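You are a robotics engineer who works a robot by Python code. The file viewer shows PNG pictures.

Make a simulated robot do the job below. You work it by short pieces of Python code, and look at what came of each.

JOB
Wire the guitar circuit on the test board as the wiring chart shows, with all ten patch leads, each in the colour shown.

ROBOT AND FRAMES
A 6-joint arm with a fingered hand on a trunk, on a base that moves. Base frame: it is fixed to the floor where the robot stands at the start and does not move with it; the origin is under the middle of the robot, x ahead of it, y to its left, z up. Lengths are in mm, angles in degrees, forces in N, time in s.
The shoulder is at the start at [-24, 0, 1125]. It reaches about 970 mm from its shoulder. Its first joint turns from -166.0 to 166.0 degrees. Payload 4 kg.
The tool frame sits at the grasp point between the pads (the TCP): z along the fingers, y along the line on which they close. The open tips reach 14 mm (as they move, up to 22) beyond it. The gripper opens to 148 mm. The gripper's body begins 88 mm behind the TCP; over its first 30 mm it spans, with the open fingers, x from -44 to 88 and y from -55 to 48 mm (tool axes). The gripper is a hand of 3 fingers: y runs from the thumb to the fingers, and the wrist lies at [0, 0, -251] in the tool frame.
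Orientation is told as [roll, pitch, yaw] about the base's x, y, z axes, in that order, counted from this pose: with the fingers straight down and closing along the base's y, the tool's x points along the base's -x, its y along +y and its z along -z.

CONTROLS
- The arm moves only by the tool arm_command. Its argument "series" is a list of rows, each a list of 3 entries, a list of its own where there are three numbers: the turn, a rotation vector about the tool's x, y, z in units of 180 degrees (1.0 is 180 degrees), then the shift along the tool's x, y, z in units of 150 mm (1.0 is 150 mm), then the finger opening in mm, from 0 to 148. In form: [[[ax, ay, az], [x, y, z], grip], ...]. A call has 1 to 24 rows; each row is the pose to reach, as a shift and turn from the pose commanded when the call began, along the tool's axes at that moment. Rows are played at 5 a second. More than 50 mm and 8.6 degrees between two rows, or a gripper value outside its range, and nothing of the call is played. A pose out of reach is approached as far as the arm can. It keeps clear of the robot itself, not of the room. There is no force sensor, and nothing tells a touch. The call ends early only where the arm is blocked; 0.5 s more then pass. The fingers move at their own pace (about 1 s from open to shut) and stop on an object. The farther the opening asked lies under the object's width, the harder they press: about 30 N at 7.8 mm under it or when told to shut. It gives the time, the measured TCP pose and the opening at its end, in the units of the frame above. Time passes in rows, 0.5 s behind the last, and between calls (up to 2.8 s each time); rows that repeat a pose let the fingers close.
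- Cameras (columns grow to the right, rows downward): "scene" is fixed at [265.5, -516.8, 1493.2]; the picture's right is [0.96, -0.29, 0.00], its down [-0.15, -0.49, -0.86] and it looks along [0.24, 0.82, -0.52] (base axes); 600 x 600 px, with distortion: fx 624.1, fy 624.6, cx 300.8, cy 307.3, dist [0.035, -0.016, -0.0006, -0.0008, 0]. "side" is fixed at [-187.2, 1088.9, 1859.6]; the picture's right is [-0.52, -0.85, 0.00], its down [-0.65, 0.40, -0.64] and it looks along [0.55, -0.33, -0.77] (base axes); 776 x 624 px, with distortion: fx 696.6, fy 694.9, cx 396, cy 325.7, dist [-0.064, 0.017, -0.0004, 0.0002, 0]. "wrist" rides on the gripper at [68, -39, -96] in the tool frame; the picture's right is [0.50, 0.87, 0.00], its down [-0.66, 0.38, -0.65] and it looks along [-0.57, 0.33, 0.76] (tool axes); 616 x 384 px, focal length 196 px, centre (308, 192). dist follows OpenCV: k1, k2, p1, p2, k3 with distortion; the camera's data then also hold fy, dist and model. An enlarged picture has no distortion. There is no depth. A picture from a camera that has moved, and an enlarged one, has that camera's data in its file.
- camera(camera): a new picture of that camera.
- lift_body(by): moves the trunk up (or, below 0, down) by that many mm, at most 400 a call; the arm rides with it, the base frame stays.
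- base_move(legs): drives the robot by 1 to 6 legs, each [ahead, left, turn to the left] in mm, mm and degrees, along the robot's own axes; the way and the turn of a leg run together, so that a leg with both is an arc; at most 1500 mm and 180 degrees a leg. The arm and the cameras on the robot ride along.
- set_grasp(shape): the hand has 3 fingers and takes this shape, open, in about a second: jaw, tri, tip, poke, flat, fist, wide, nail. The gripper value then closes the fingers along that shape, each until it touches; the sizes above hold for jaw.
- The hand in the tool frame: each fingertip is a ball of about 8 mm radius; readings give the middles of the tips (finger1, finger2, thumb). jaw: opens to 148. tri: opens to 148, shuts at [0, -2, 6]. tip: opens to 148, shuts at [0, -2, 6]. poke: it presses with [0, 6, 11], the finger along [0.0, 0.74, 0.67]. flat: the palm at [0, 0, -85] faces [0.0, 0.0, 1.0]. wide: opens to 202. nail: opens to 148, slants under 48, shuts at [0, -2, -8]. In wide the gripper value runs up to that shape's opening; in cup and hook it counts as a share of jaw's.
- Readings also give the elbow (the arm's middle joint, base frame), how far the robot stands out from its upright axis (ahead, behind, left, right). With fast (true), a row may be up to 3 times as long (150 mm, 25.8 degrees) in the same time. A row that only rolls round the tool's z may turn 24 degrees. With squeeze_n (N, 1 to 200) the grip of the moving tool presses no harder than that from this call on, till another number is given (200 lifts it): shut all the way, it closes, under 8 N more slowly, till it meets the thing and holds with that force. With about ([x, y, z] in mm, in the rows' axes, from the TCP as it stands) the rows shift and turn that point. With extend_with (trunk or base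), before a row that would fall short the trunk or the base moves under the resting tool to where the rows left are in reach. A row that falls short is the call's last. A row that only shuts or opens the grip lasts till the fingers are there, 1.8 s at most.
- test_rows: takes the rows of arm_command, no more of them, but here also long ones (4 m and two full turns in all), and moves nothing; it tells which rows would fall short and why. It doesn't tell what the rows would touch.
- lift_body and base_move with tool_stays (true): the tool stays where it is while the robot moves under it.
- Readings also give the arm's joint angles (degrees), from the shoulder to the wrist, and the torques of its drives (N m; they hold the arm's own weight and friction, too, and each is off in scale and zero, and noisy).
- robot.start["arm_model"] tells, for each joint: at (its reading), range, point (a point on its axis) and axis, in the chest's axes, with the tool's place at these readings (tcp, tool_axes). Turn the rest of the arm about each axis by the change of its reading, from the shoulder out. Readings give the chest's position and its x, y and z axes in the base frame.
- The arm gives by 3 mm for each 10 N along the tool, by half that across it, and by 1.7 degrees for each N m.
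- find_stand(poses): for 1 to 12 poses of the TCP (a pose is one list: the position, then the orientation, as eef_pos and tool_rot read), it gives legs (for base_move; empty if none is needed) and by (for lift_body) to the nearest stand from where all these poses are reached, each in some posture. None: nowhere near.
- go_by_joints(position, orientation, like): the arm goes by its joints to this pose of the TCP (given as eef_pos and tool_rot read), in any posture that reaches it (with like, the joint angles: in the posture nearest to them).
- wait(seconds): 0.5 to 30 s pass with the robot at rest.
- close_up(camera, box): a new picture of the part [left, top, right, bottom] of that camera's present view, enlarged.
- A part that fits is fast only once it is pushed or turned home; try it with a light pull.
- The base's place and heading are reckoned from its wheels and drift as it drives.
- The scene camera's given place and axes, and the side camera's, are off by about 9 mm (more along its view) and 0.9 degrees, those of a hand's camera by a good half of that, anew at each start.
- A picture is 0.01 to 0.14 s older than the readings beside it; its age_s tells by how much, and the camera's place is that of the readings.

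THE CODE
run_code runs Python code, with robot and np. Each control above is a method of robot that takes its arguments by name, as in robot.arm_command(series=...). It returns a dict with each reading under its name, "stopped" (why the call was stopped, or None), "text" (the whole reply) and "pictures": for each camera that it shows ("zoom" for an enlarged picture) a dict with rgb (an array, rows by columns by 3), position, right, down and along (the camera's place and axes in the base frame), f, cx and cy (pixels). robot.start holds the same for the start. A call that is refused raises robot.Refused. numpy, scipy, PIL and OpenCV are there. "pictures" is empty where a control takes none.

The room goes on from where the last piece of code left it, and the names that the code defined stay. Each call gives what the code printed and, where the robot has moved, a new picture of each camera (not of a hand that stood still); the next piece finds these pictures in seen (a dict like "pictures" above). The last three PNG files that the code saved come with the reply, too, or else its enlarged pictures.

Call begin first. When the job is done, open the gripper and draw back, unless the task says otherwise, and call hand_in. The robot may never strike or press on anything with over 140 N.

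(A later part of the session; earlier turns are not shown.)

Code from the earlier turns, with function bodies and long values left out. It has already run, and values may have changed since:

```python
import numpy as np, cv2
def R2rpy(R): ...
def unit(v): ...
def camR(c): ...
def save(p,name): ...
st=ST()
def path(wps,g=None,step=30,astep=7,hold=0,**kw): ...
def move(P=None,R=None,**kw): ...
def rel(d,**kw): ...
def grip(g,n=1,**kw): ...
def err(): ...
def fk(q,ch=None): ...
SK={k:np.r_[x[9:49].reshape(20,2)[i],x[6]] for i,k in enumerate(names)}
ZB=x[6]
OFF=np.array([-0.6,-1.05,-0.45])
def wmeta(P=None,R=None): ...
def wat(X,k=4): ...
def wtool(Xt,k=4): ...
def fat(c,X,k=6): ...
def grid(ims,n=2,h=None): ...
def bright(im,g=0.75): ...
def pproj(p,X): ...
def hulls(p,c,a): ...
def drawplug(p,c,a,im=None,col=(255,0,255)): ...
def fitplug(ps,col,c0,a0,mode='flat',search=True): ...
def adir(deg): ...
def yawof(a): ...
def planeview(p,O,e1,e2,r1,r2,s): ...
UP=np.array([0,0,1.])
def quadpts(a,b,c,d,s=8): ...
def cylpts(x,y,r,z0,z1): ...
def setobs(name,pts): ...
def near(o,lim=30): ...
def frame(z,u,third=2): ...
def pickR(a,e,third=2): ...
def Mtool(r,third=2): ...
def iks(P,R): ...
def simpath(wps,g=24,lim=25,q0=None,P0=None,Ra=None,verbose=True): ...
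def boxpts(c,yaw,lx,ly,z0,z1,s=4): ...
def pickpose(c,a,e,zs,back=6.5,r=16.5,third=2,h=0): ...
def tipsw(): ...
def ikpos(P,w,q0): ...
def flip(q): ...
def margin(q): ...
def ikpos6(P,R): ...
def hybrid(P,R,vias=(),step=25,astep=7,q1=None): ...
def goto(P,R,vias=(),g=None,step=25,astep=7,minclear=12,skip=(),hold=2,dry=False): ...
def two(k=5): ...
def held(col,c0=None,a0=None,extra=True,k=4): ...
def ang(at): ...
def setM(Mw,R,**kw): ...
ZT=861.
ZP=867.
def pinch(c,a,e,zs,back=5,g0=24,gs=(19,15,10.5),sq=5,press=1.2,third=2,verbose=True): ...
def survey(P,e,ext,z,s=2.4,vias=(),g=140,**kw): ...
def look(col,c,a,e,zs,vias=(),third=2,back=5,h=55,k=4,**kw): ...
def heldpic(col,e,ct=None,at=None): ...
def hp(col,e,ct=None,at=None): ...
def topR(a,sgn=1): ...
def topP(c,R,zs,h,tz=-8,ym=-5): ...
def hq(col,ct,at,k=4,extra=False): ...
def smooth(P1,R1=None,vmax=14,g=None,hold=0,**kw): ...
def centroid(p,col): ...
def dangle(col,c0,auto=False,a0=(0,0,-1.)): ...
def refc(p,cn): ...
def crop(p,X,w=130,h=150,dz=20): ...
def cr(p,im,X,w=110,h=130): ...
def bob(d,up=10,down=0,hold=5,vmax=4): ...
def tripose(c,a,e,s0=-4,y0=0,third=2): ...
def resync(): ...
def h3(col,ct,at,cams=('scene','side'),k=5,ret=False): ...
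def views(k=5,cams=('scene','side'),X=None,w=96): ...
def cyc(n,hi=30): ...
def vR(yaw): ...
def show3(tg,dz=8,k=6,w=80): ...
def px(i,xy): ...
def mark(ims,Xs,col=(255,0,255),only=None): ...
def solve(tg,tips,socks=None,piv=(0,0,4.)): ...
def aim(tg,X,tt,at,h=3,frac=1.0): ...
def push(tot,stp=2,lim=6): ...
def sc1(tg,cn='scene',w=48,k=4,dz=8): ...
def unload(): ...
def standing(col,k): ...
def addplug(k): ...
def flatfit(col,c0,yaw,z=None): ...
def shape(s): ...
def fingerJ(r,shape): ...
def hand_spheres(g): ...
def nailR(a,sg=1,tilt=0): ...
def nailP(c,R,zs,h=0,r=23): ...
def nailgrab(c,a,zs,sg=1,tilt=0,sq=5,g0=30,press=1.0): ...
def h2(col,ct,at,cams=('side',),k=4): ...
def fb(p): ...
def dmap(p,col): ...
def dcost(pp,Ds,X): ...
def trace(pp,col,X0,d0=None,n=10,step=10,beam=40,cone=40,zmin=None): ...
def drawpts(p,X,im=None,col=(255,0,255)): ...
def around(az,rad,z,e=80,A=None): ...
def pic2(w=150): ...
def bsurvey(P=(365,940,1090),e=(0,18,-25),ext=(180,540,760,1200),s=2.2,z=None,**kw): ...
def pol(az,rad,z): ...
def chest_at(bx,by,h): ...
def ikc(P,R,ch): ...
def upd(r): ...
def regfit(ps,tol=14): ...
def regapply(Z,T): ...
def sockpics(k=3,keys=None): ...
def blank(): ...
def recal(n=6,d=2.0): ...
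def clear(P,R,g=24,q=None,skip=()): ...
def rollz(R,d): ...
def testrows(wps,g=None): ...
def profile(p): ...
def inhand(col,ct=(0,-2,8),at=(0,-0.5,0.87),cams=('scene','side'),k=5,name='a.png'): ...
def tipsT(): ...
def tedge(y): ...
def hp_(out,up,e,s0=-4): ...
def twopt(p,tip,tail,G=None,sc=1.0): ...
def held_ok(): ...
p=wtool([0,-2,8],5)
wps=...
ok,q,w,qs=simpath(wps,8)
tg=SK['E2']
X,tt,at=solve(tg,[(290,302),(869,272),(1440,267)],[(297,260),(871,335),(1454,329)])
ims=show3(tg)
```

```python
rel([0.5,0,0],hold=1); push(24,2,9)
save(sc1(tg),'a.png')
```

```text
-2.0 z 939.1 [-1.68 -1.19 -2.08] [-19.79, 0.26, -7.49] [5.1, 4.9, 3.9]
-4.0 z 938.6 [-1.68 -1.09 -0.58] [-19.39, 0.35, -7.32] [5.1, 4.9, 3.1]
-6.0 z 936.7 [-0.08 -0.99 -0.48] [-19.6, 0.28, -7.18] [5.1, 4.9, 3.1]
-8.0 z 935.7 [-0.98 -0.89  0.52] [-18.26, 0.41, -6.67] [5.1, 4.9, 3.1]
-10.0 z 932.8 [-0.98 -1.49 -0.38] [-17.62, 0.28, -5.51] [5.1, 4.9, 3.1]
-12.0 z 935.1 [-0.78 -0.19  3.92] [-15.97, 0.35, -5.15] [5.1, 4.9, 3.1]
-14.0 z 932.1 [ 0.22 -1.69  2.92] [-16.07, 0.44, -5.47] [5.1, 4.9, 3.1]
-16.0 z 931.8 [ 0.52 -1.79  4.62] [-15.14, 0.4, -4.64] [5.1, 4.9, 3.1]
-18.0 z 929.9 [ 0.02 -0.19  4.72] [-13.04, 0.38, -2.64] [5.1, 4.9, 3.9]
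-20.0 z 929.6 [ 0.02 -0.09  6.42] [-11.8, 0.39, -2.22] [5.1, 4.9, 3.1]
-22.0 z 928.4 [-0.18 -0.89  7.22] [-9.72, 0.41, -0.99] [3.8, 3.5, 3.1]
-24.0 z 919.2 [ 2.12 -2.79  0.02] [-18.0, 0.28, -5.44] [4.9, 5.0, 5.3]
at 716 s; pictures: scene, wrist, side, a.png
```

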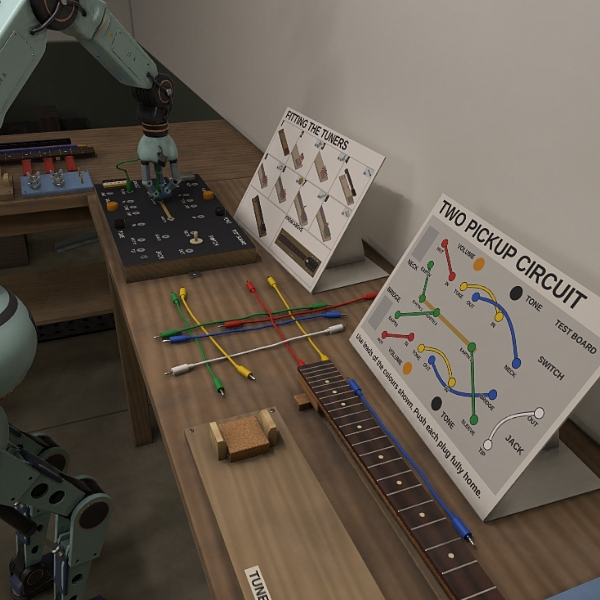

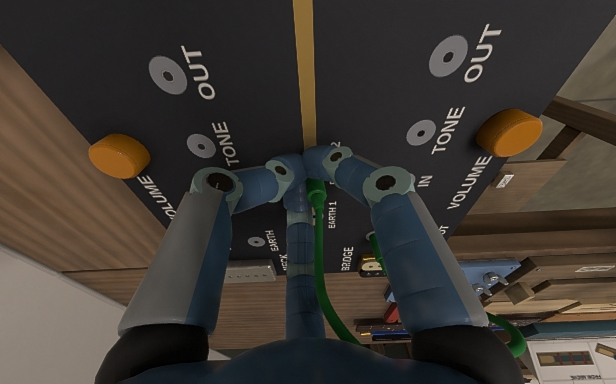

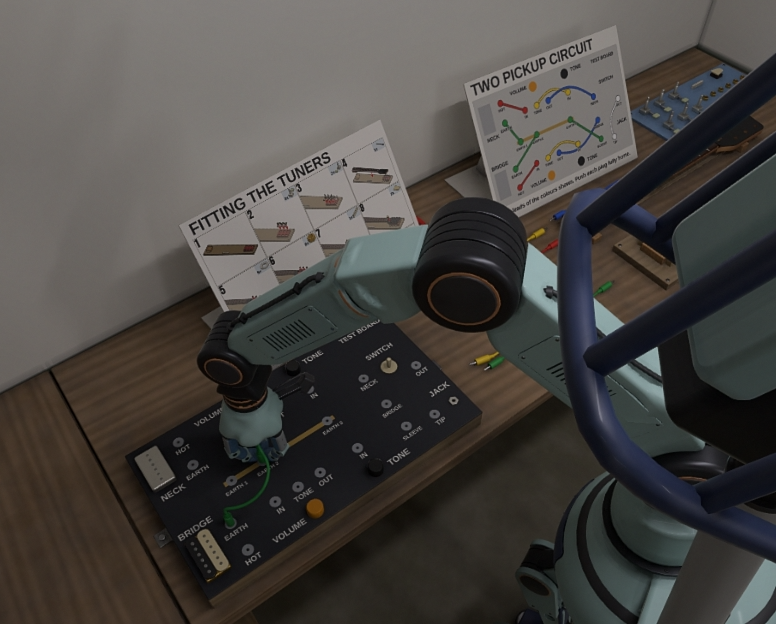

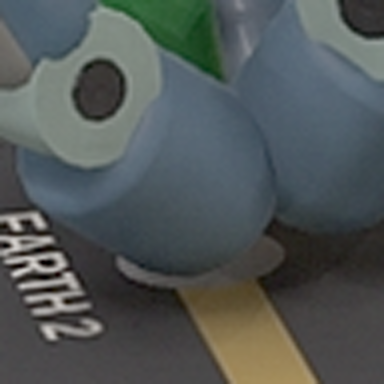

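```python
print(st.r['fingertips'])
grip(36,4); print(st.r['fingertips'],err()[0])
p1=fb(fat('scene',tg+[0,0,14],6)); p2=wat(tg+[0,0,14],5); p3=fb(fat('side',tg+[0,0,14],6))
save(grid([bright(p2),cr(p1,bright(p1),tg+[0,0,14]),cr(p3,bright(p3),tg+[0,0,14])],3,450),'a.png')
```

```text
[[9.2, -2.0, 4.9], [-9.1, -1.6, 5.0], [0.6, -8.2, 5.3]]
[[21.9, 12.9, 6.2], [-23.2, 13.4, 6.5], [0.3, -26.0, 6.2]] [ 0.12 -1.19  0.42]
at 718 s; pictures: scene, wrist, side, a.png
```

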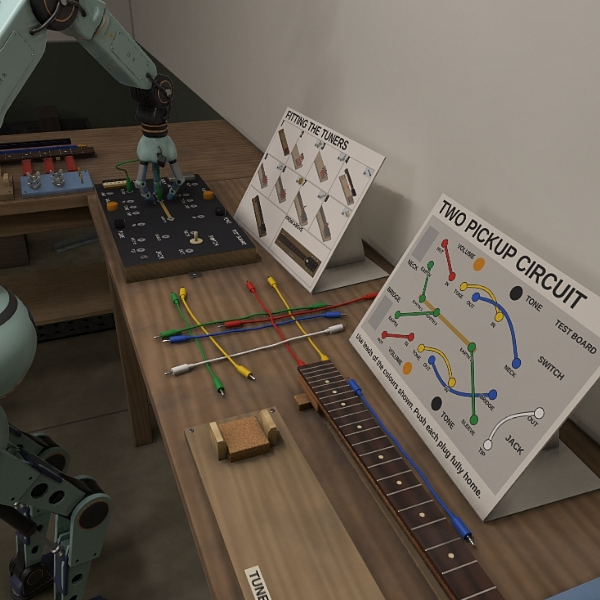

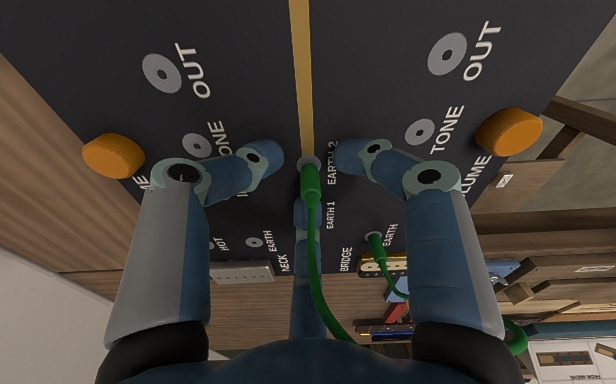

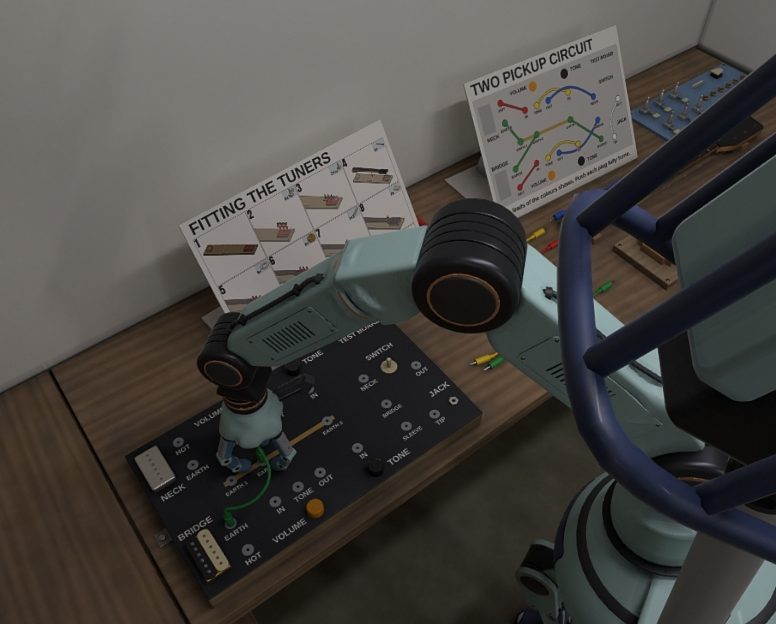

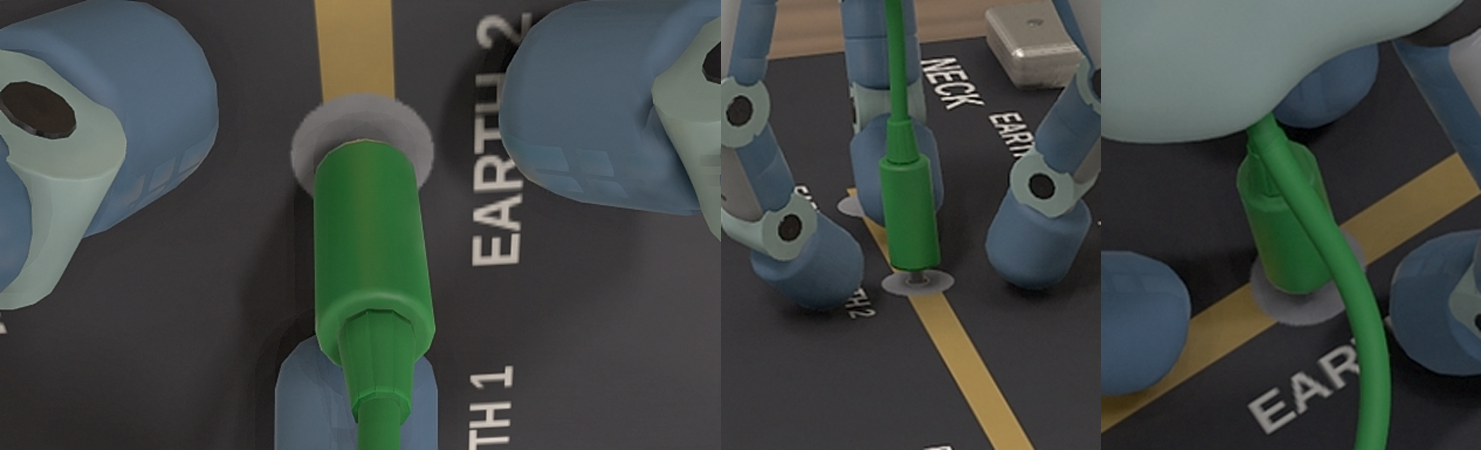

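```python
c,a,s=fitplug([p2,p1,p3],'green',tg+[0,0,17],-UP,'free'); print(c-tg,a,s)
def force():
    return np.array(st.r['joint torques'])[[1,3]]
def levers():
    P,R,pts=fk(st.q); u=unit(np.r_[(P-pts[1])[:2],0]); return np.array([(P-pts[1])@u,(P-pts[2])@u])/1000
def push2(tot,stp=2,fmax=30,t0=None,verbose=True):
    t0=force() if t0 is None else t0; L=levers(); z0=st.Pc[2]; log=[]
    for i in range(int(round(tot/stp))):
        rel([0,0,-stp],step=1,hold=1); e=err()[0]-OFF; F=(force()-t0)/L; T=tipsT()
        log.append((st.P[2],F.mean()))
        if verbose: print('%.0f z %.1f'%(st.Pc[2]-z0,st.P[2]),e.round(1),'F',F.round(0),'r',np.linalg.norm(T[:,:2],axis=1).round(1),'y',T[:,1],'z',T[:,2])
        if F.mean()>fmax: break
    return log
sh=c[2]+13
move(np.r_[tg[:2],sh+7.5+5.5]-OFF,vR(62),step=5,astep=2,hold=2); print(err())
grip(16,1,squeeze_n=15); grip(0,5,squeeze_n=15); print(st.r['fingertips'])
im0=sc1(tg,dz=18,w=60,k=3)
lg=push2(16,2,28); save(np.hstack([im0,sc1(tg,dz=18,w=60,k=3)]),'a.png')
```

```text
[-0.69 -0.05 19.5 ] [ 0.01 -0.01 -1.  ] 333.2454842826396
(array([ 0.19, -0.99, -1.36]), array([-0.22,  0.01, -0.1 ]))
[[8.7, 4.2, 6.3], [-8.8, 5.3, 7.8], [-0.1, -7.1, 6.6]]
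-2 z 945.7 [0.7 0.1 1.1] F [3. 4.] r [ 9.7 10.3  7.1] y [ 4.2  5.3 -7.1] z [6.3 7.8 6.6]
-4 z 945.6 [ 1.7 -0.6  3. ] F [7. 9.] r [9.7 8.3 7.1] y [ 4.2  4.7 -7.1] z [6.3 7.5 6.6]
-6 z 945.5 [0.4 0.1 4.9] F [10. 10.] r [9.7 8.3 6.5] y [ 4.2  4.7 -6.5] z [6.3 7.5 5.8]
-8 z 942.1 [ 1.1 -0.4  3.5] F [8. 9.] r [9.7 8.3 6.5] y [ 4.2  4.7 -6.5] z [6.3 7.5 5.8]
-10 z 940.5 [ 0.2 -0.2  3.9] F [ 9. 10.] r [9.7 8.3 6.5] y [ 4.2  4.7 -6.5] z [6.3 7.5 5.8]
-12 z 940.2 [ 0.1 -0.   5.6] F [11. 15.] r [9.7 8.3 6.5] y [ 4.2  4.7 -6.5] z [6.3 7.5 5.8]
-14 z 939.0 [-0.1  0.6  6.4] F [16. 18.] r [9.7 8.5 6.5] y [ 4.2  4.9 -6.5] z [6.3 6.6 5.8]
-16 z 938.6 [-0.1  0.8  8. ] F [19. 20.] r [8.4 8.5 6.5] y [ 2.3  3.6 -6.5] z [5.6 6.4 5.8]
at 728 s; pictures: scene, wrist, side, a.png
```

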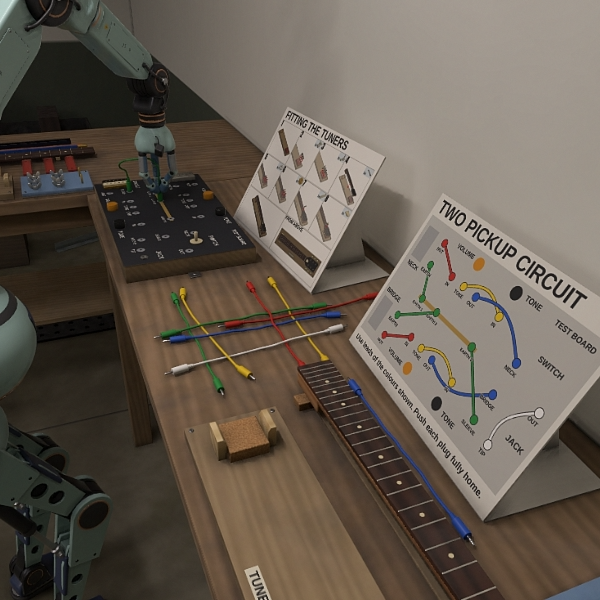

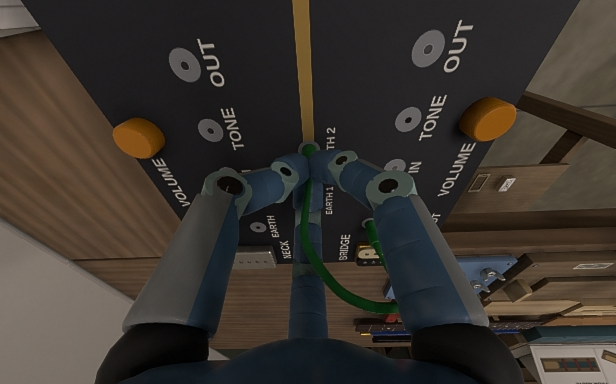

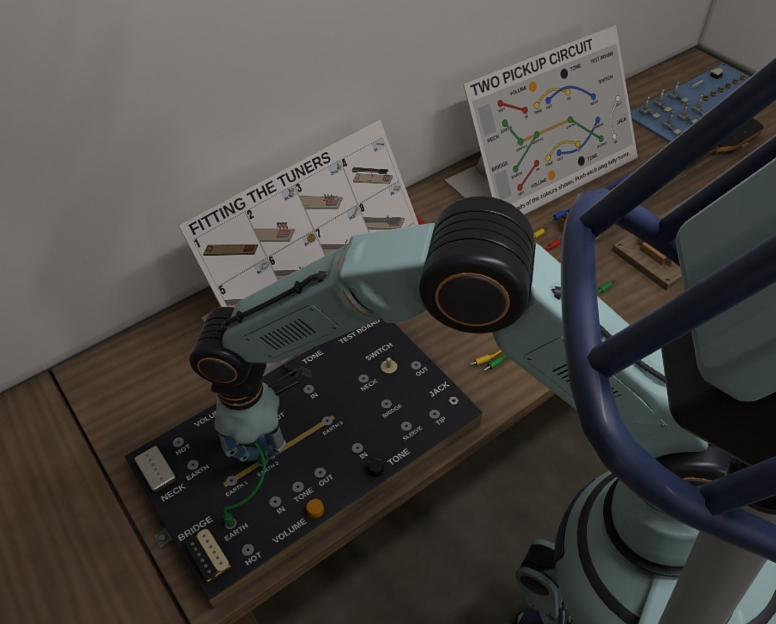

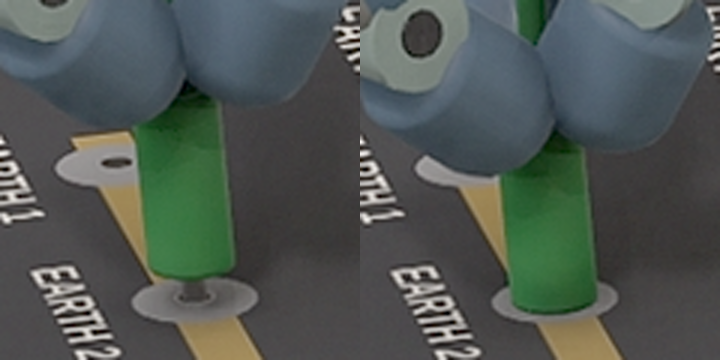

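```python
rel([0,0,6],step=2,hold=1); grip(40,4); print(st.r['fingertips'],err()[0])
rel([0,0,60],step=12); rel([15,-25,70],step=20,g=100,hold=2)
def check(col,k,name=None):
    tg=SK[k]; X=tg+[0,0,14]; pp=[fb(fat('scene',X,6)),fb(fat('side',X,6))]
    m=wmeta(); q=(X-m['position'])@camR(m).T; uv=pproj(m,X)
    if q[2]>30 and 20<uv[0]<596 and 20<uv[1]<364: pp.append(wat(X,5))
    c,a,s=fitplug(pp,col,tg+[0,0,13.3],-UP,'free',search=False); print(k,'centre',c-tg,'axis',a,'score %.0f'%s)
    ims=[]
    for p in pp:
        w=int(28*p['f']/np.linalg.norm(X-p['position'])); uv=pproj(p,X).round().astype(int)
        im=np.pad(drawplug(p,tg+[0,0,13.2],-UP) if 0 else bright(p,0.65),((w,w),(w,w),(0,0)))[uv[1]:uv[1]+2*w,uv[0]:uv[0]+2*w]
        im=np.ascontiguousarray(cv2.resize(im,(300,300),interpolation=cv2.INTER_CUBIC)); sc=150/w
        for h in hulls(p,tg+[0,0,13.2],-UP)[:1]: cv2.polylines(im,[np.round((((h-uv+w)+0.5)*sc-0.5)*16).astype(np.int32)],True,(255,0,255),1,cv2.LINE_AA,4)
        ims.append(im)
    return ims
i1=check('green','E2'); i2=check('green','bEARTH'); save(np.hstack(i1+i2),'a.png'); addplug('E2')
```

```text
[[23.9, 14.4, 5.6], [-25.6, 14.5, 5.4], [-0.7, -28.1, 5.5]] [-0.01  0.11 -1.46]
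E2 centre [ 0.17  0.27 13.65] axis [-0.01 -0.01 -1.  ] score 304
bEARTH centre [-0.35  0.24 13.51] axis [ 0.01 -0.03 -1.  ] score 345
at 733 s; pictures: scene, wrist, side, a.png
```

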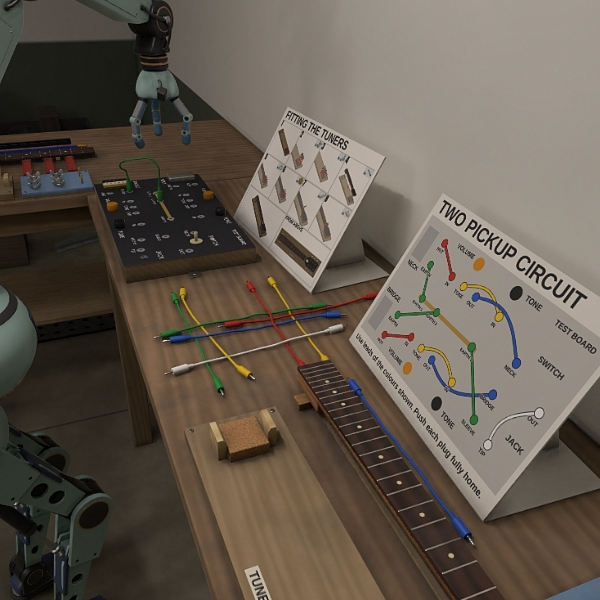

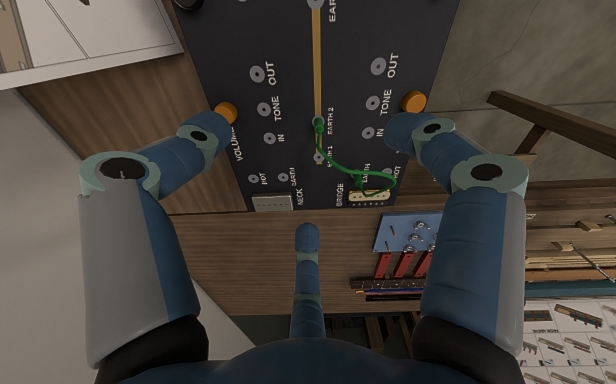

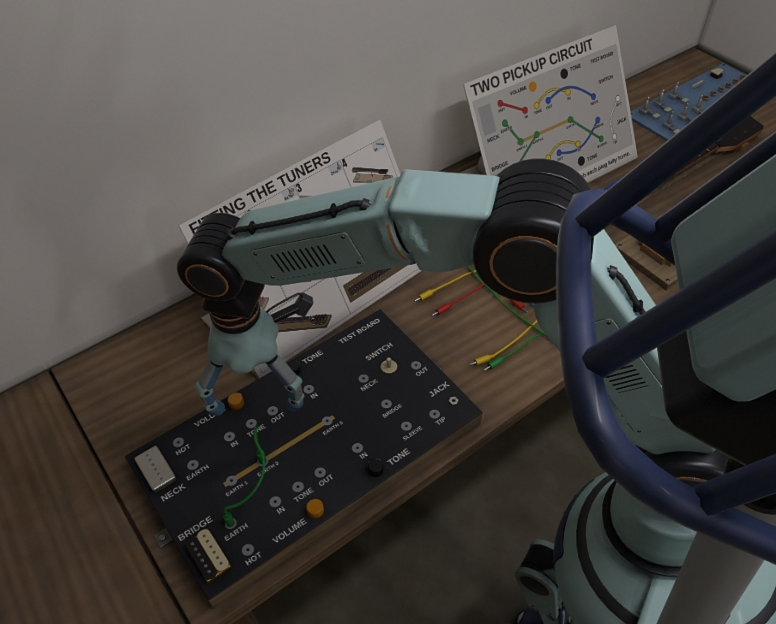

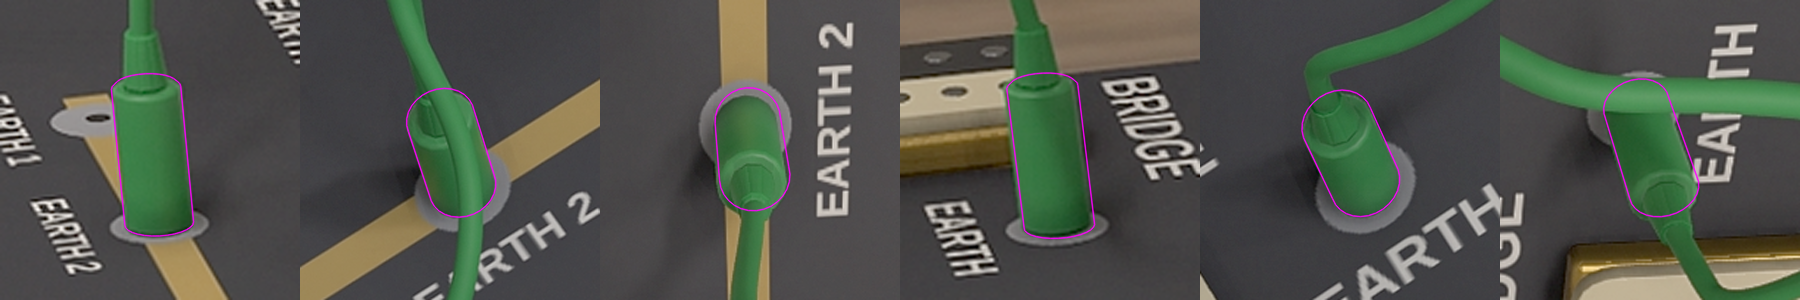

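```python
shape('nail')
T=survey([425,410,1060],[0,15,-30],(270,760,170,660),ZP,vias=[[380,800,1100]])
print(type(T), len(T) if hasattr(T,'__len__') else '')
```

```text
ok end q [ 54.49  25.33   0.    88.13   7.52  77.27 -88.18] {}
<class 'tuple'> 2
at 741 s; pictures: scene, wrist, side, 1069_zoom.png, 1070_zoom.png, 1071_zoom.png
```

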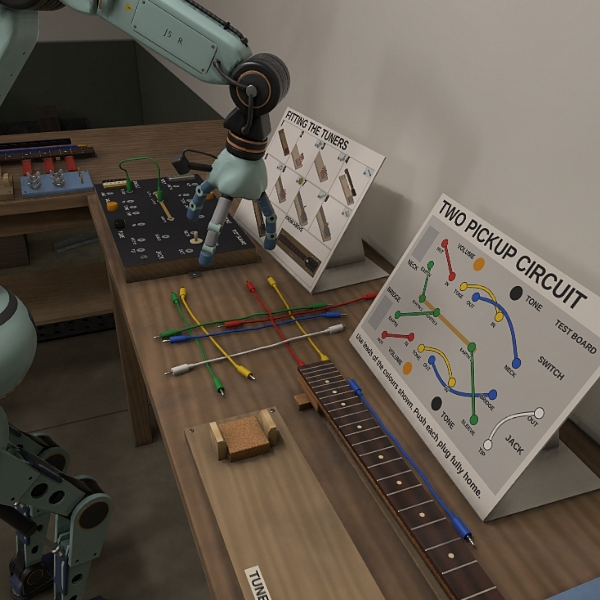

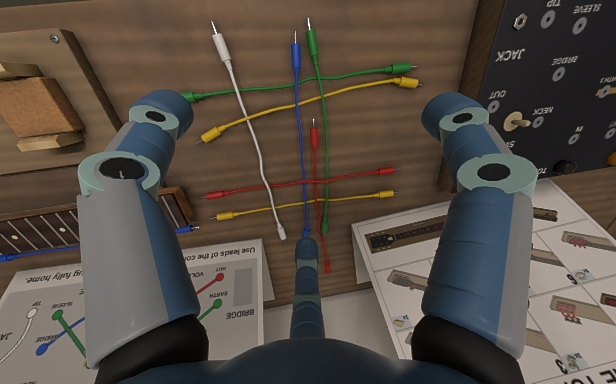

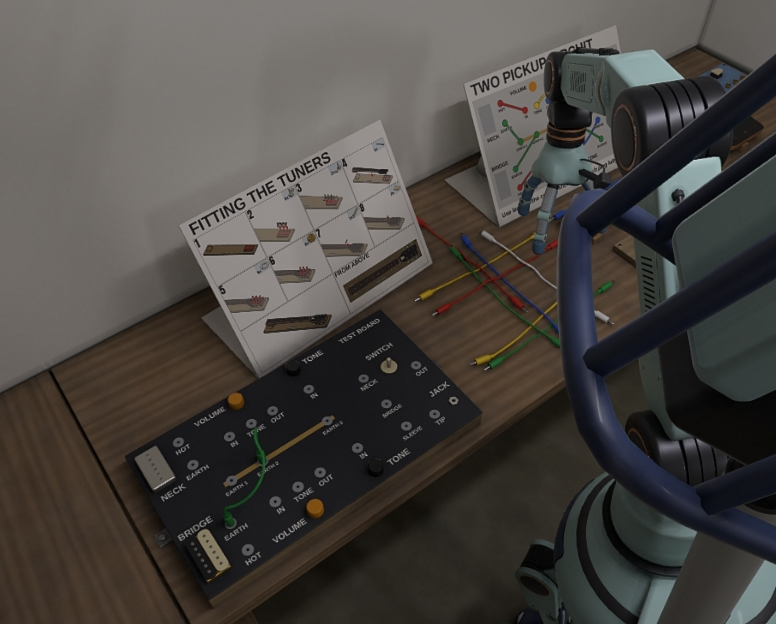

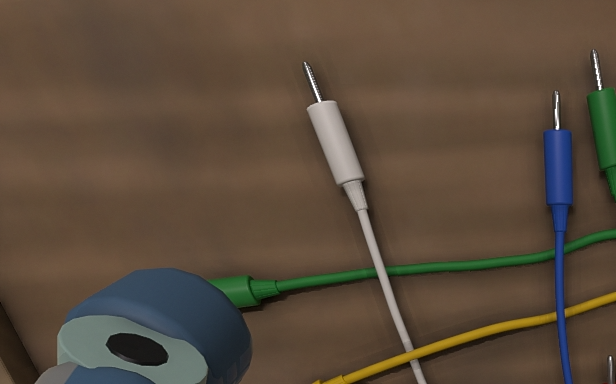

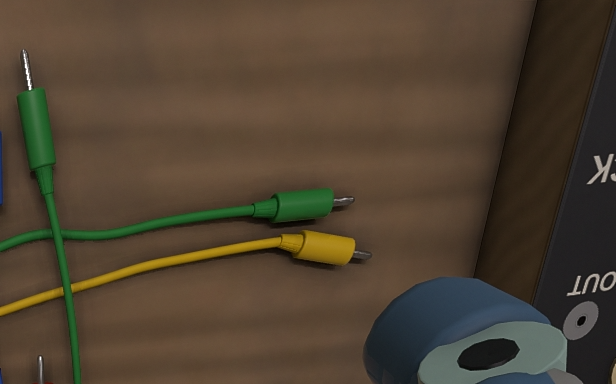

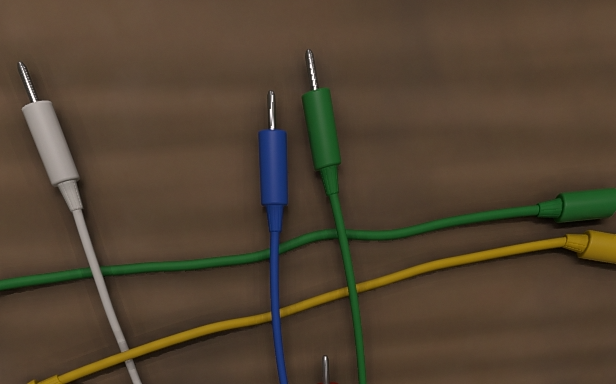

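```python
def lookflat(col,c0,yaw,sg,zs=ZT,h=55,vias=(),g=70,mode='flat',**kw):
    c0=np.r_[c0[:2],zs+6.]; R=nailR(adir(yaw),sg); goto(nailP(c0,R,zs,h),R,vias=vias,g=g,**kw)
    p=wat(c0,3); c,a,s=fitplug([p],col,c0,adir(yaw),'flat'); p=wat(c,4); c,a,s=fitplug([p],col,c,a,'flat')
    R=nailR(a,sg); print('plug',c,'yaw %.1f'%yawof(a),'score %.0f'%s,near(clear(nailP(c,R,zs,0)+OFF,R,30),25),'q',st.q)
    save(drawplug(p,c,a),'a.png'); return c,a,s
c,a,s=lookflat('red',(504,574),95,1)
if s>380 and np.linalg.norm(c[:2]-[504,574])<10:
    nailgrab(c,a,ZT,sg=1); rel([0,0,16],step=4); rel([0,-5,30],step=8,hold=1); print(st.r['fingertips'])
    save(grid([bright(wtool([0,-5,-6],3)),bright(fat('scene',st.P,6)),bright(fat('side',st.P,6))],3,400),'b.png')
```

```text
ok end q [ 31.28  32.35   0.    97.93   5.74  43.36 -10.72] {}
plug [505.01 573.97 867.  ] yaw 94.3 score 371 {'table': (3.2, 'f0')} q [ 31.4  32.5   0.   98.1   5.9  43.  -11.1]
at 743 s; pictures: scene, wrist, side, a.png
```

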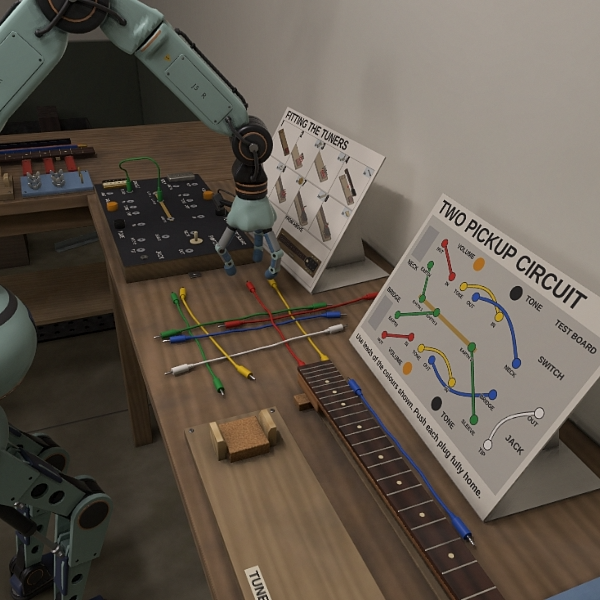

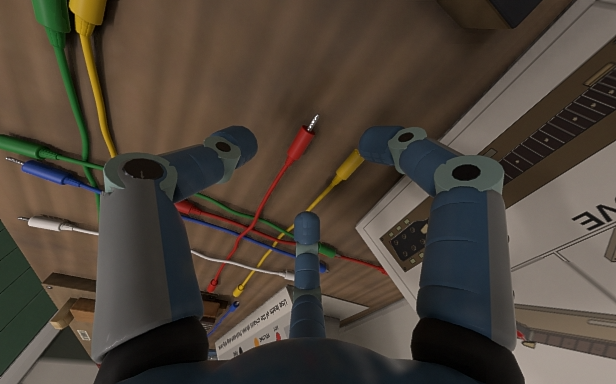

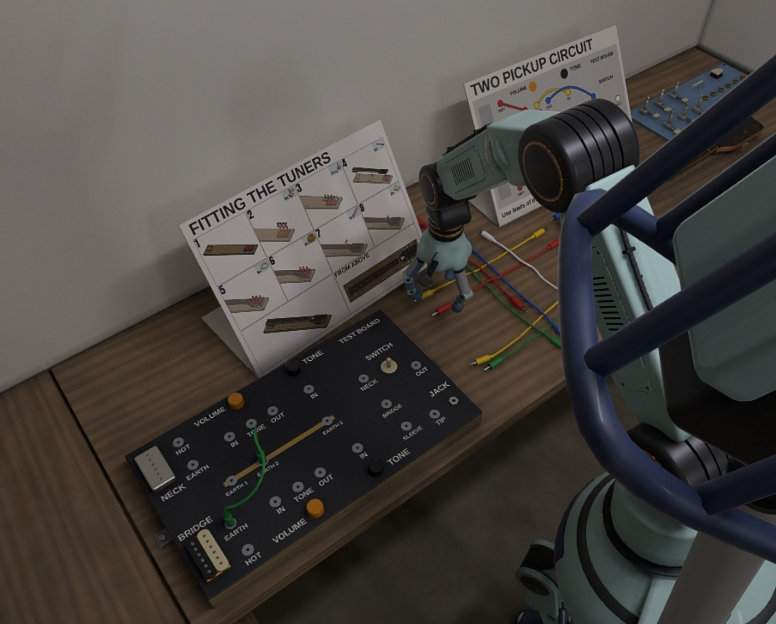

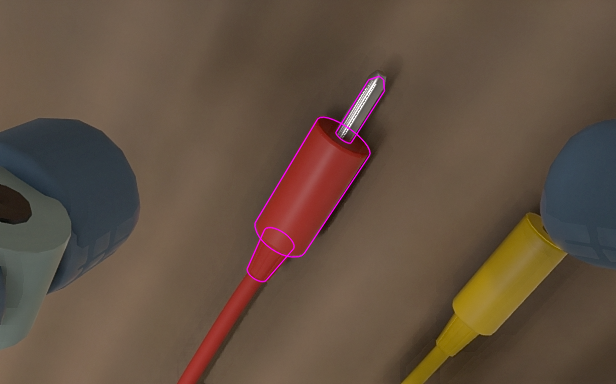

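```python
nailgrab(c,a,ZT,sg=1); rel([0,0,16],step=4); rel([-5,-5,40],step=8,hold=1); print(st.r['fingertips'])
wps=[(np.array([480,570,1000.]),None),(np.array([470,560,1090.]),None)]
simpath(wps,10); path(wps,step=10,hold=1); print(st.r['fingertips'])
save(grid([bright(wtool([0,-5,-6],3)),bright(fat('scene',[480,480,960],2.2)),bright(fat('side',[480,480,960],3))],3,480),'a.png')
```

```text
down [-0.9  -1.37 -0.95] [6.47 5.93 6.6 ]
shut 15.9 [[11.8, 7.2, -8.6], [-10.8, 7.5, -10.0], [0.1, -16.0, -9.5]] [-1.2  -1.27 -1.45]
[[12.8, 7.7, -9.1], [-11.7, 6.0, -8.8], [0.1, -17.5, -8.5]]
  ok end q [ 34.8   13.82   0.    96.82   4.85  63.19 -11.52] {}
[[12.1, 6.4, -8.7], [-11.7, 6.0, -8.8], [0.1, -17.5, -8.5]]
at 755 s; pictures: scene, wrist, side, a.png
```

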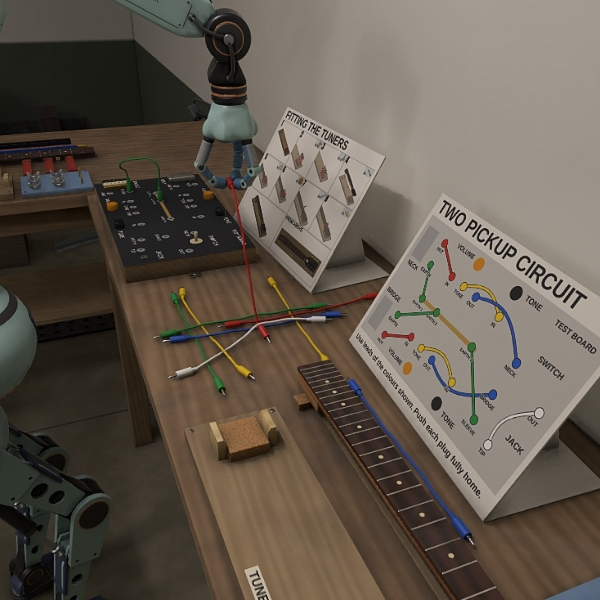

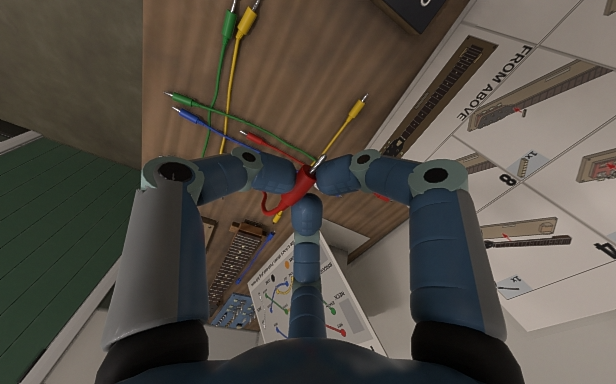

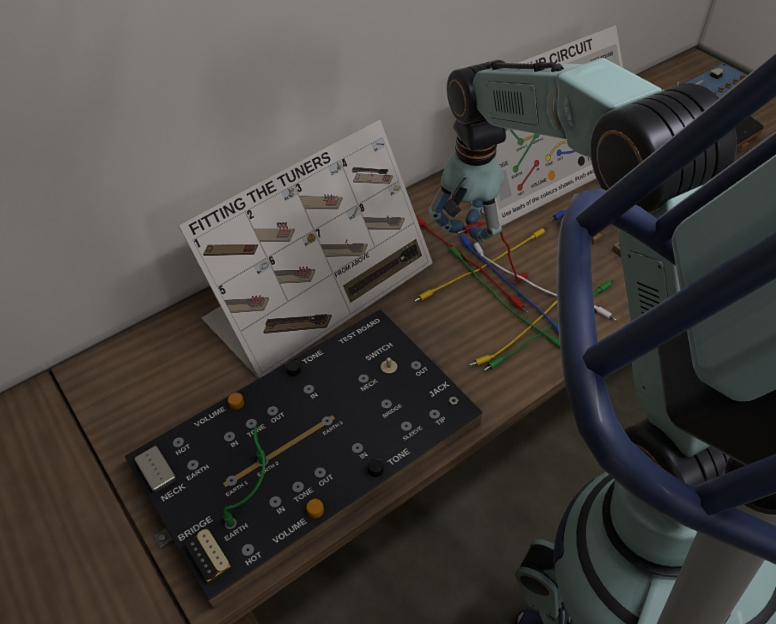

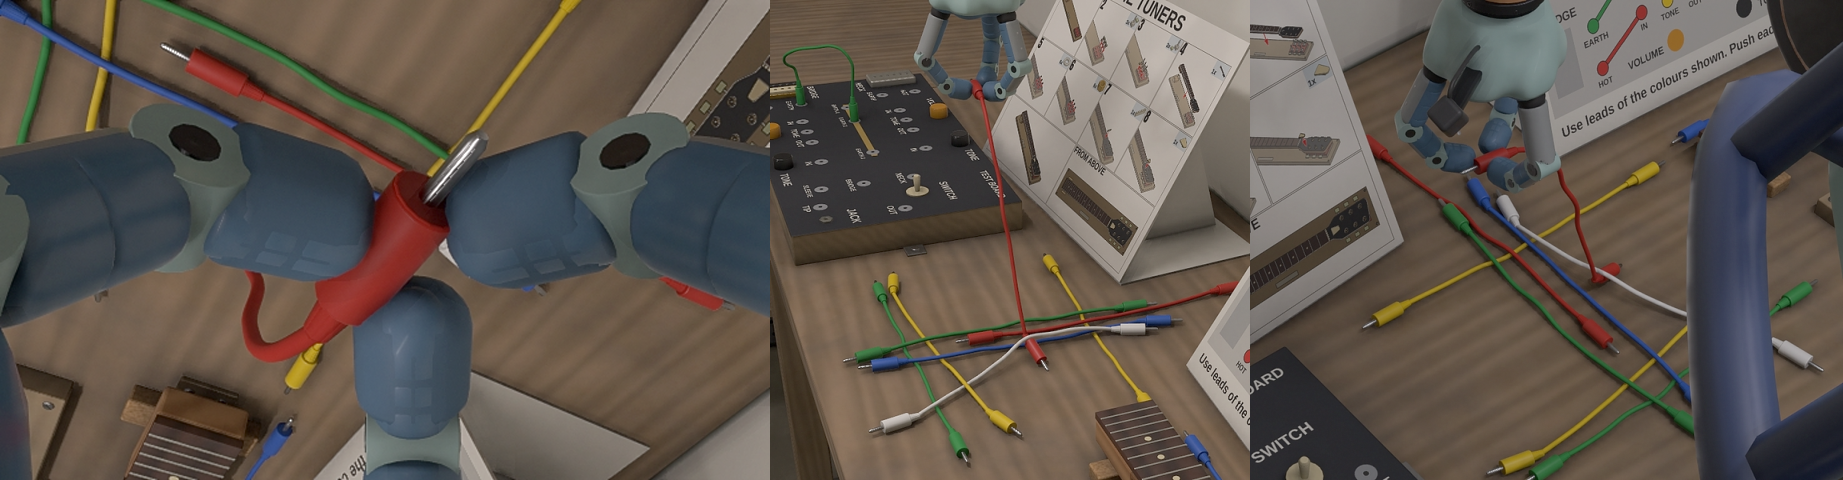

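```python
wps=[(np.array([480,480,1115.]),None),(np.array([490,430,1150.]),None),(np.array([490,440,1200.]),None)]
simpath(wps,10); path(wps,step=8,hold=3); print(st.r['fingertips'])
save(grid([bright(wtool([0,-5,-6],3)),bright(fat('scene',[480,440,990],2.0)),bright(fat('side',[480,440,960],3))],3,480),'a.png')
```

```text
ok end q [ 49.41  18.01   0.    73.73   5.81  83.33 -24.6 ] {}
[[12.1, 6.4, -8.7], [-11.7, 6.0, -8.8], [0.3, -15.9, -9.2]]
at 762 s; pictures: scene, wrist, side, a.png
```

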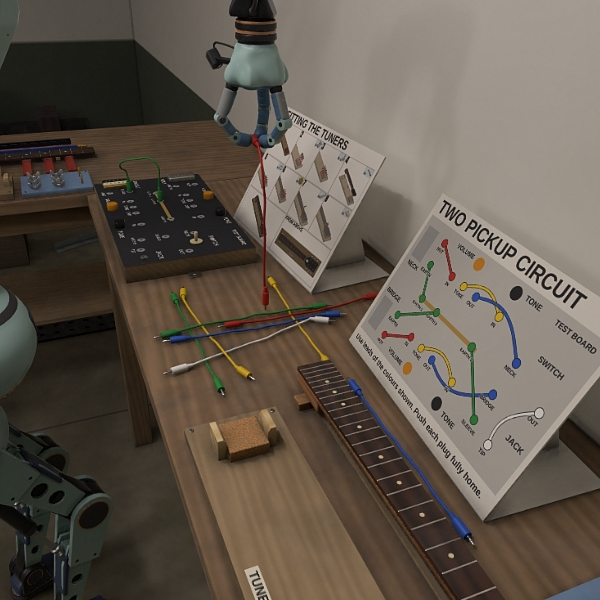

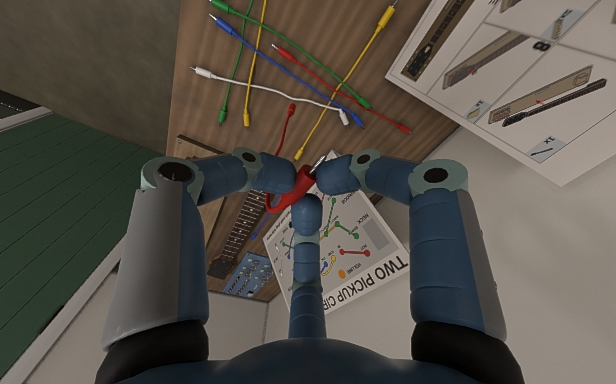

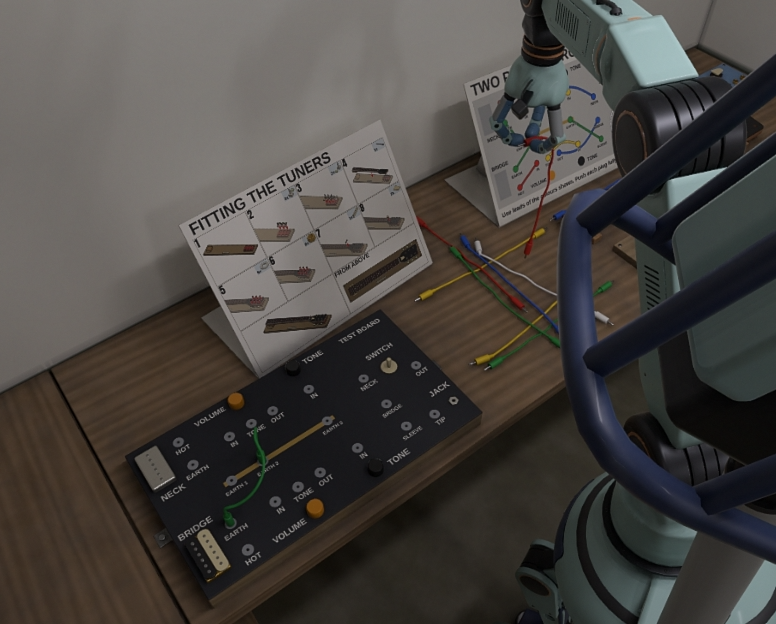

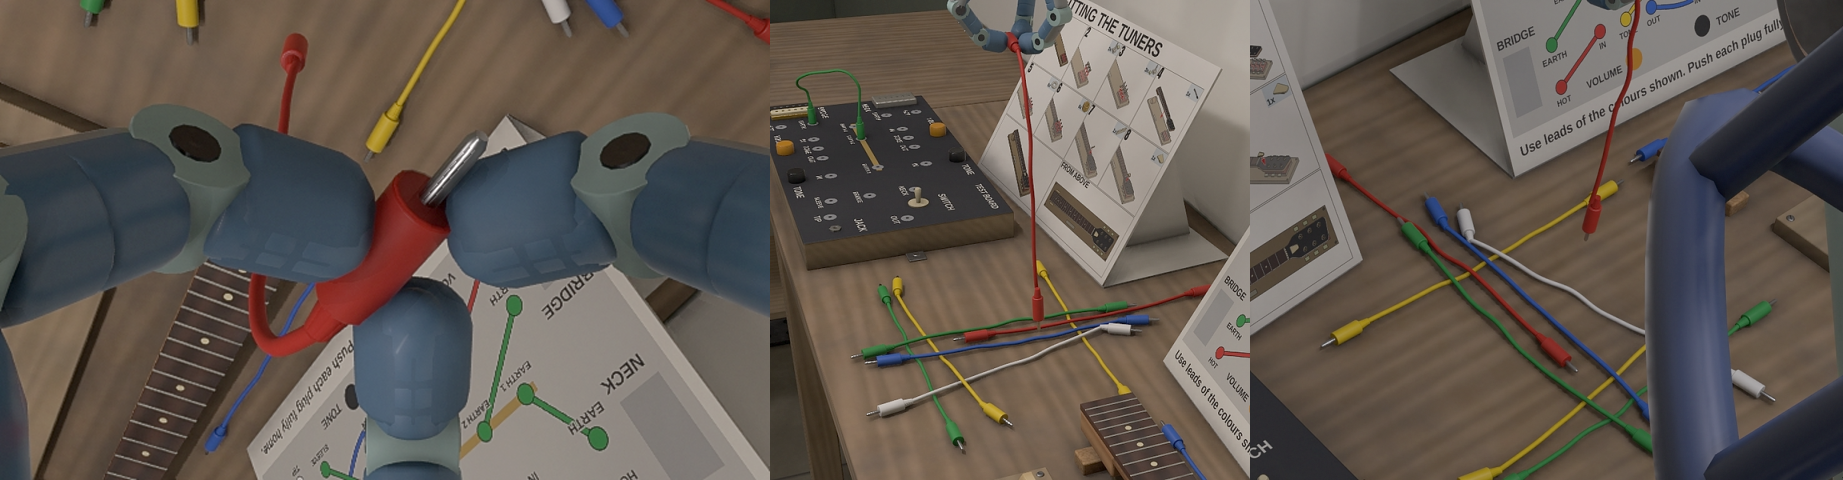

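```python
EY=adir(-84.3); EX=adir(5.7)
def yedge(x): return 662+(x-263)*(24/272)
def laywps(x=488,over=50,sg=1,ztop=1245):
    E=np.array([x,yedge(x),ZB]); Cf=E+EY*over; T0=Cf-EY*304; R=nailR(EY,sg)
    top=T0+EY*35; wps=[(np.r_[top[:2],ztop],R),(np.r_[top[:2],ZB+283],R)]
    for an in (75,62,50,38,26,15):
        rr=284 if an>40 else 290
        wps.append((T0+EY*rr*np.cos(np.radians(an))+UP*(rr*np.sin(np.radians(an))),R))
    wps.append((Cf+UP*22,R)); wps.append((Cf+UP*2,nailR(EY,sg,-8))); wps.append((Cf-EY*1+UP*(-22),nailR(EY,sg,-20)))
    return wps
wps=laywps()
pre=[(np.array([470,470,1245.]),None),(np.array([440,620,1250.]),vR(-20)),(np.array([440,780,1250.]),vR(45))]
ok,q,w,qs=simpath(pre+wps,10); print(qs.min(0),qs.max(0))
if ok:
    path(pre+wps[:1],step=14,astep=5,hold=5); print(st.r['fingertips'])
    save(grid([bright(fat('scene',[460,900,1050],2.2)),bright(fat('side',[460,900,1000],2.5))],2,520),'a.png')
```

```text
IK trouble at [ 483.95  722.45 1092.66] [  15.3    17.23    0.     89.53    2.01   65.92 -172.  ] 0.9
  BAD end q [  22.73   33.95    0.    101.75    4.93   36.82 -172.  ] {'table': (13.3, 'f0'), 'board': (16.3, 'f1')}
[  -3.62    4.92    0.     49.22   -3.65   36.82 -172.  ] [ 48.4   33.95   0.   102.44   5.69  97.07 -21.98]
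at 762 s; pictures: none, as the robot has not moved
```

```python
def laywps(x=488,over=50,sg=1,ztop=1245,dy=0):
    E=np.array([x,yedge(x),ZB]); Cf=E+EY*over; T0=Cf-EY*304; A_=adir(-84.3+dy); R=nailR(A_,sg)
    top=T0+EY*35; wps=[(np.r_[top[:2],ztop],R),(np.r_[top[:2],ZB+283],R)]
    for an in (75,62,50,38,26,15):
        rr=284 if an>40 else 290
        wps.append((T0+EY*rr*np.cos(np.radians(an))+UP*(rr*np.sin(np.radians(an))),R))
    wps.append((Cf+UP*22,R)); wps.append((Cf+UP*2,nailR(A_,sg,-8))); wps.append((Cf-EY*1+UP*(-22),nailR(A_,sg,-20)))
    return wps
wps=laywps(dy=-20)
for dy in (-10,-15,-20):
    wps=laywps(dy=dy); ok,q,w,qs=simpath(pre+wps,10); print(dy,qs.min(0),qs.max(0))
    if ok and qs[:,6].min()>-171: break
if ok:
    path(pre+wps[:1],step=14,astep=5,hold=5); print(st.r['fingertips'])
    save(grid([bright(fat('scene',[460,900,1050],2.2)),bright(fat('side',[460,900,1000],2.5))],2,520),'a.png')
```

```text
IK trouble at [491.78 643.98 949.64] [  23.58   26.95    0.    100.37    3.78   45.78 -172.  ] 1.4
  BAD end q [  25.04   33.96    0.    101.67   11.86   37.08 -172.  ] {'table': (13.3, 'f0'), 'board': (13.5, 'f1')}
-10 [  -3.62    4.92    0.     49.22   -0.48   37.08 -172.  ] [ 48.4   33.96   0.   102.06  11.86  97.06 -21.98]
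  IK trouble at [492.97 632.1  903.11] [  25.87   31.23    0.    102.34   10.11   38.89 -172.  ] 19.7
  BAD end q [  26.1    33.77    0.    102.24   15.23   36.49 -172.  ] {'board': (12.5, 'f1'), 'table': (13.3, 'f0')}
-15 [  -3.62    4.92    0.     49.23   -0.48   36.49 -172.  ] [ 48.4   33.77   0.   102.53  15.23  97.06 -21.98]
  IK trouble at [492.97 632.1  903.11] [  26.98   31.02    0.    103.09   13.55   38.13 -172.  ] 11.5
  BAD end q [  27.06   33.47    0.    103.14   18.62   35.49 -172.  ] {'board': (11.6, 'f1'), 'table': (13.3, 'f0')}
-20 [  -3.62    4.92    0.     49.23   -0.48   35.49 -172.  ] [ 48.4   33.47   0.   103.35  18.62  97.06 -21.98]
at 762 s; pictures: none, as the robot has not moved
```

```python
SH=np.array([-18.7,587.,0])
def azS(P): return yawof(np.array(P,float)-SH)
def laywps(x=488,over=50,sg=1,ztop=1245,psi=lambda P,t:-84.3):
    E=np.array([x,yedge(x),ZB]); Cf=E+EY*over; T0=Cf-EY*304
    top=T0+EY*35; Ps=[(np.r_[top[:2],ztop],0),(np.r_[top[:2],ZB+283],0)]
    for an in (75,62,50,38,26,15):
        rr=284 if an>40 else 290
        Ps.append((T0+EY*rr*np.cos(np.radians(an))+UP*(rr*np.sin(np.radians(an))),0))
    Ps+=[(Cf+UP*22,0),(Cf+UP*2,-8),(Cf-EY*1+UP*(-22),-20)]
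    return [(P,nailR(adir(psi(P,t)),sg,t)) for P,t in Ps]
psi_cw=lambda P,t:max(-84.3,-84.3+azS(P)+2+0.35*t)
wps=laywps(psi=psi_cw)
pre=[(np.array([470,470,1245.]),None),(np.array([440,620,1250.]),vR(-150)),(np.array([440,780,1250.]),vR(-215))]
ok,q,w,qs=simpath(pre+wps,10); print(qs.min(0),qs.max(0))
if ok:
    path(pre+wps[:1],step=14,astep=5,hold=5); print(st.r['fingertips'])
    save(grid([bright(fat('scene',[460,900,1050],2.2)),bright(fat('side',[460,900,1000],2.5))],2,520),'a.png')
```

```text
IK trouble at [ 466.25  899.77 1245.  ] [ -3.5   26.14   0.    49.2   -0.32  97.07 172.  ] 1.7
  BAD end q [ 33.96  37.37   0.    99.77  34.43  45.78 143.48] {'table': (13.3, 'f0'), 'board': (16.4, 'f1')}
[ -3.5    4.92   0.    49.2   -0.32  42.48 -23.33] [ 48.4   37.37   0.   101.12  34.43  97.07 172.  ]
at 762 s; pictures: none, as the robot has not moved
```

```python
psi_cw=lambda P,t:max(-84.3,-84.3+azS(P)+6+0.7*t)
wps=laywps(psi=psi_cw)
ok,q,w,qs=simpath(pre+wps,10); print(qs.min(0),qs.max(0))
if ok:
    path(pre+wps[:1],step=14,astep=5,hold=5); print(st.r['fingertips'])
    save(grid([bright(fat('scene',[460,900,1050],2.2)),bright(fat('side',[460,900,1000],2.5))],2,520),'a.png')
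```

```text
ok end q [ 33.96  37.34   0.    99.82  34.49  45.72 143.56] {'table': (13.3, 'f0'), 'board': (16.3, 'f1')}
[ -3.63   4.92   0.    49.21  -0.48  42.48 -23.33] [ 48.4   37.34   0.   101.12  34.49  97.07 168.58]
[[12.1, 6.4, -8.7], [-12.0, 6.8, -9.0], [-0.6, -16.5, -7.6]]
at 775 s; pictures: scene, wrist, side, a.png
```

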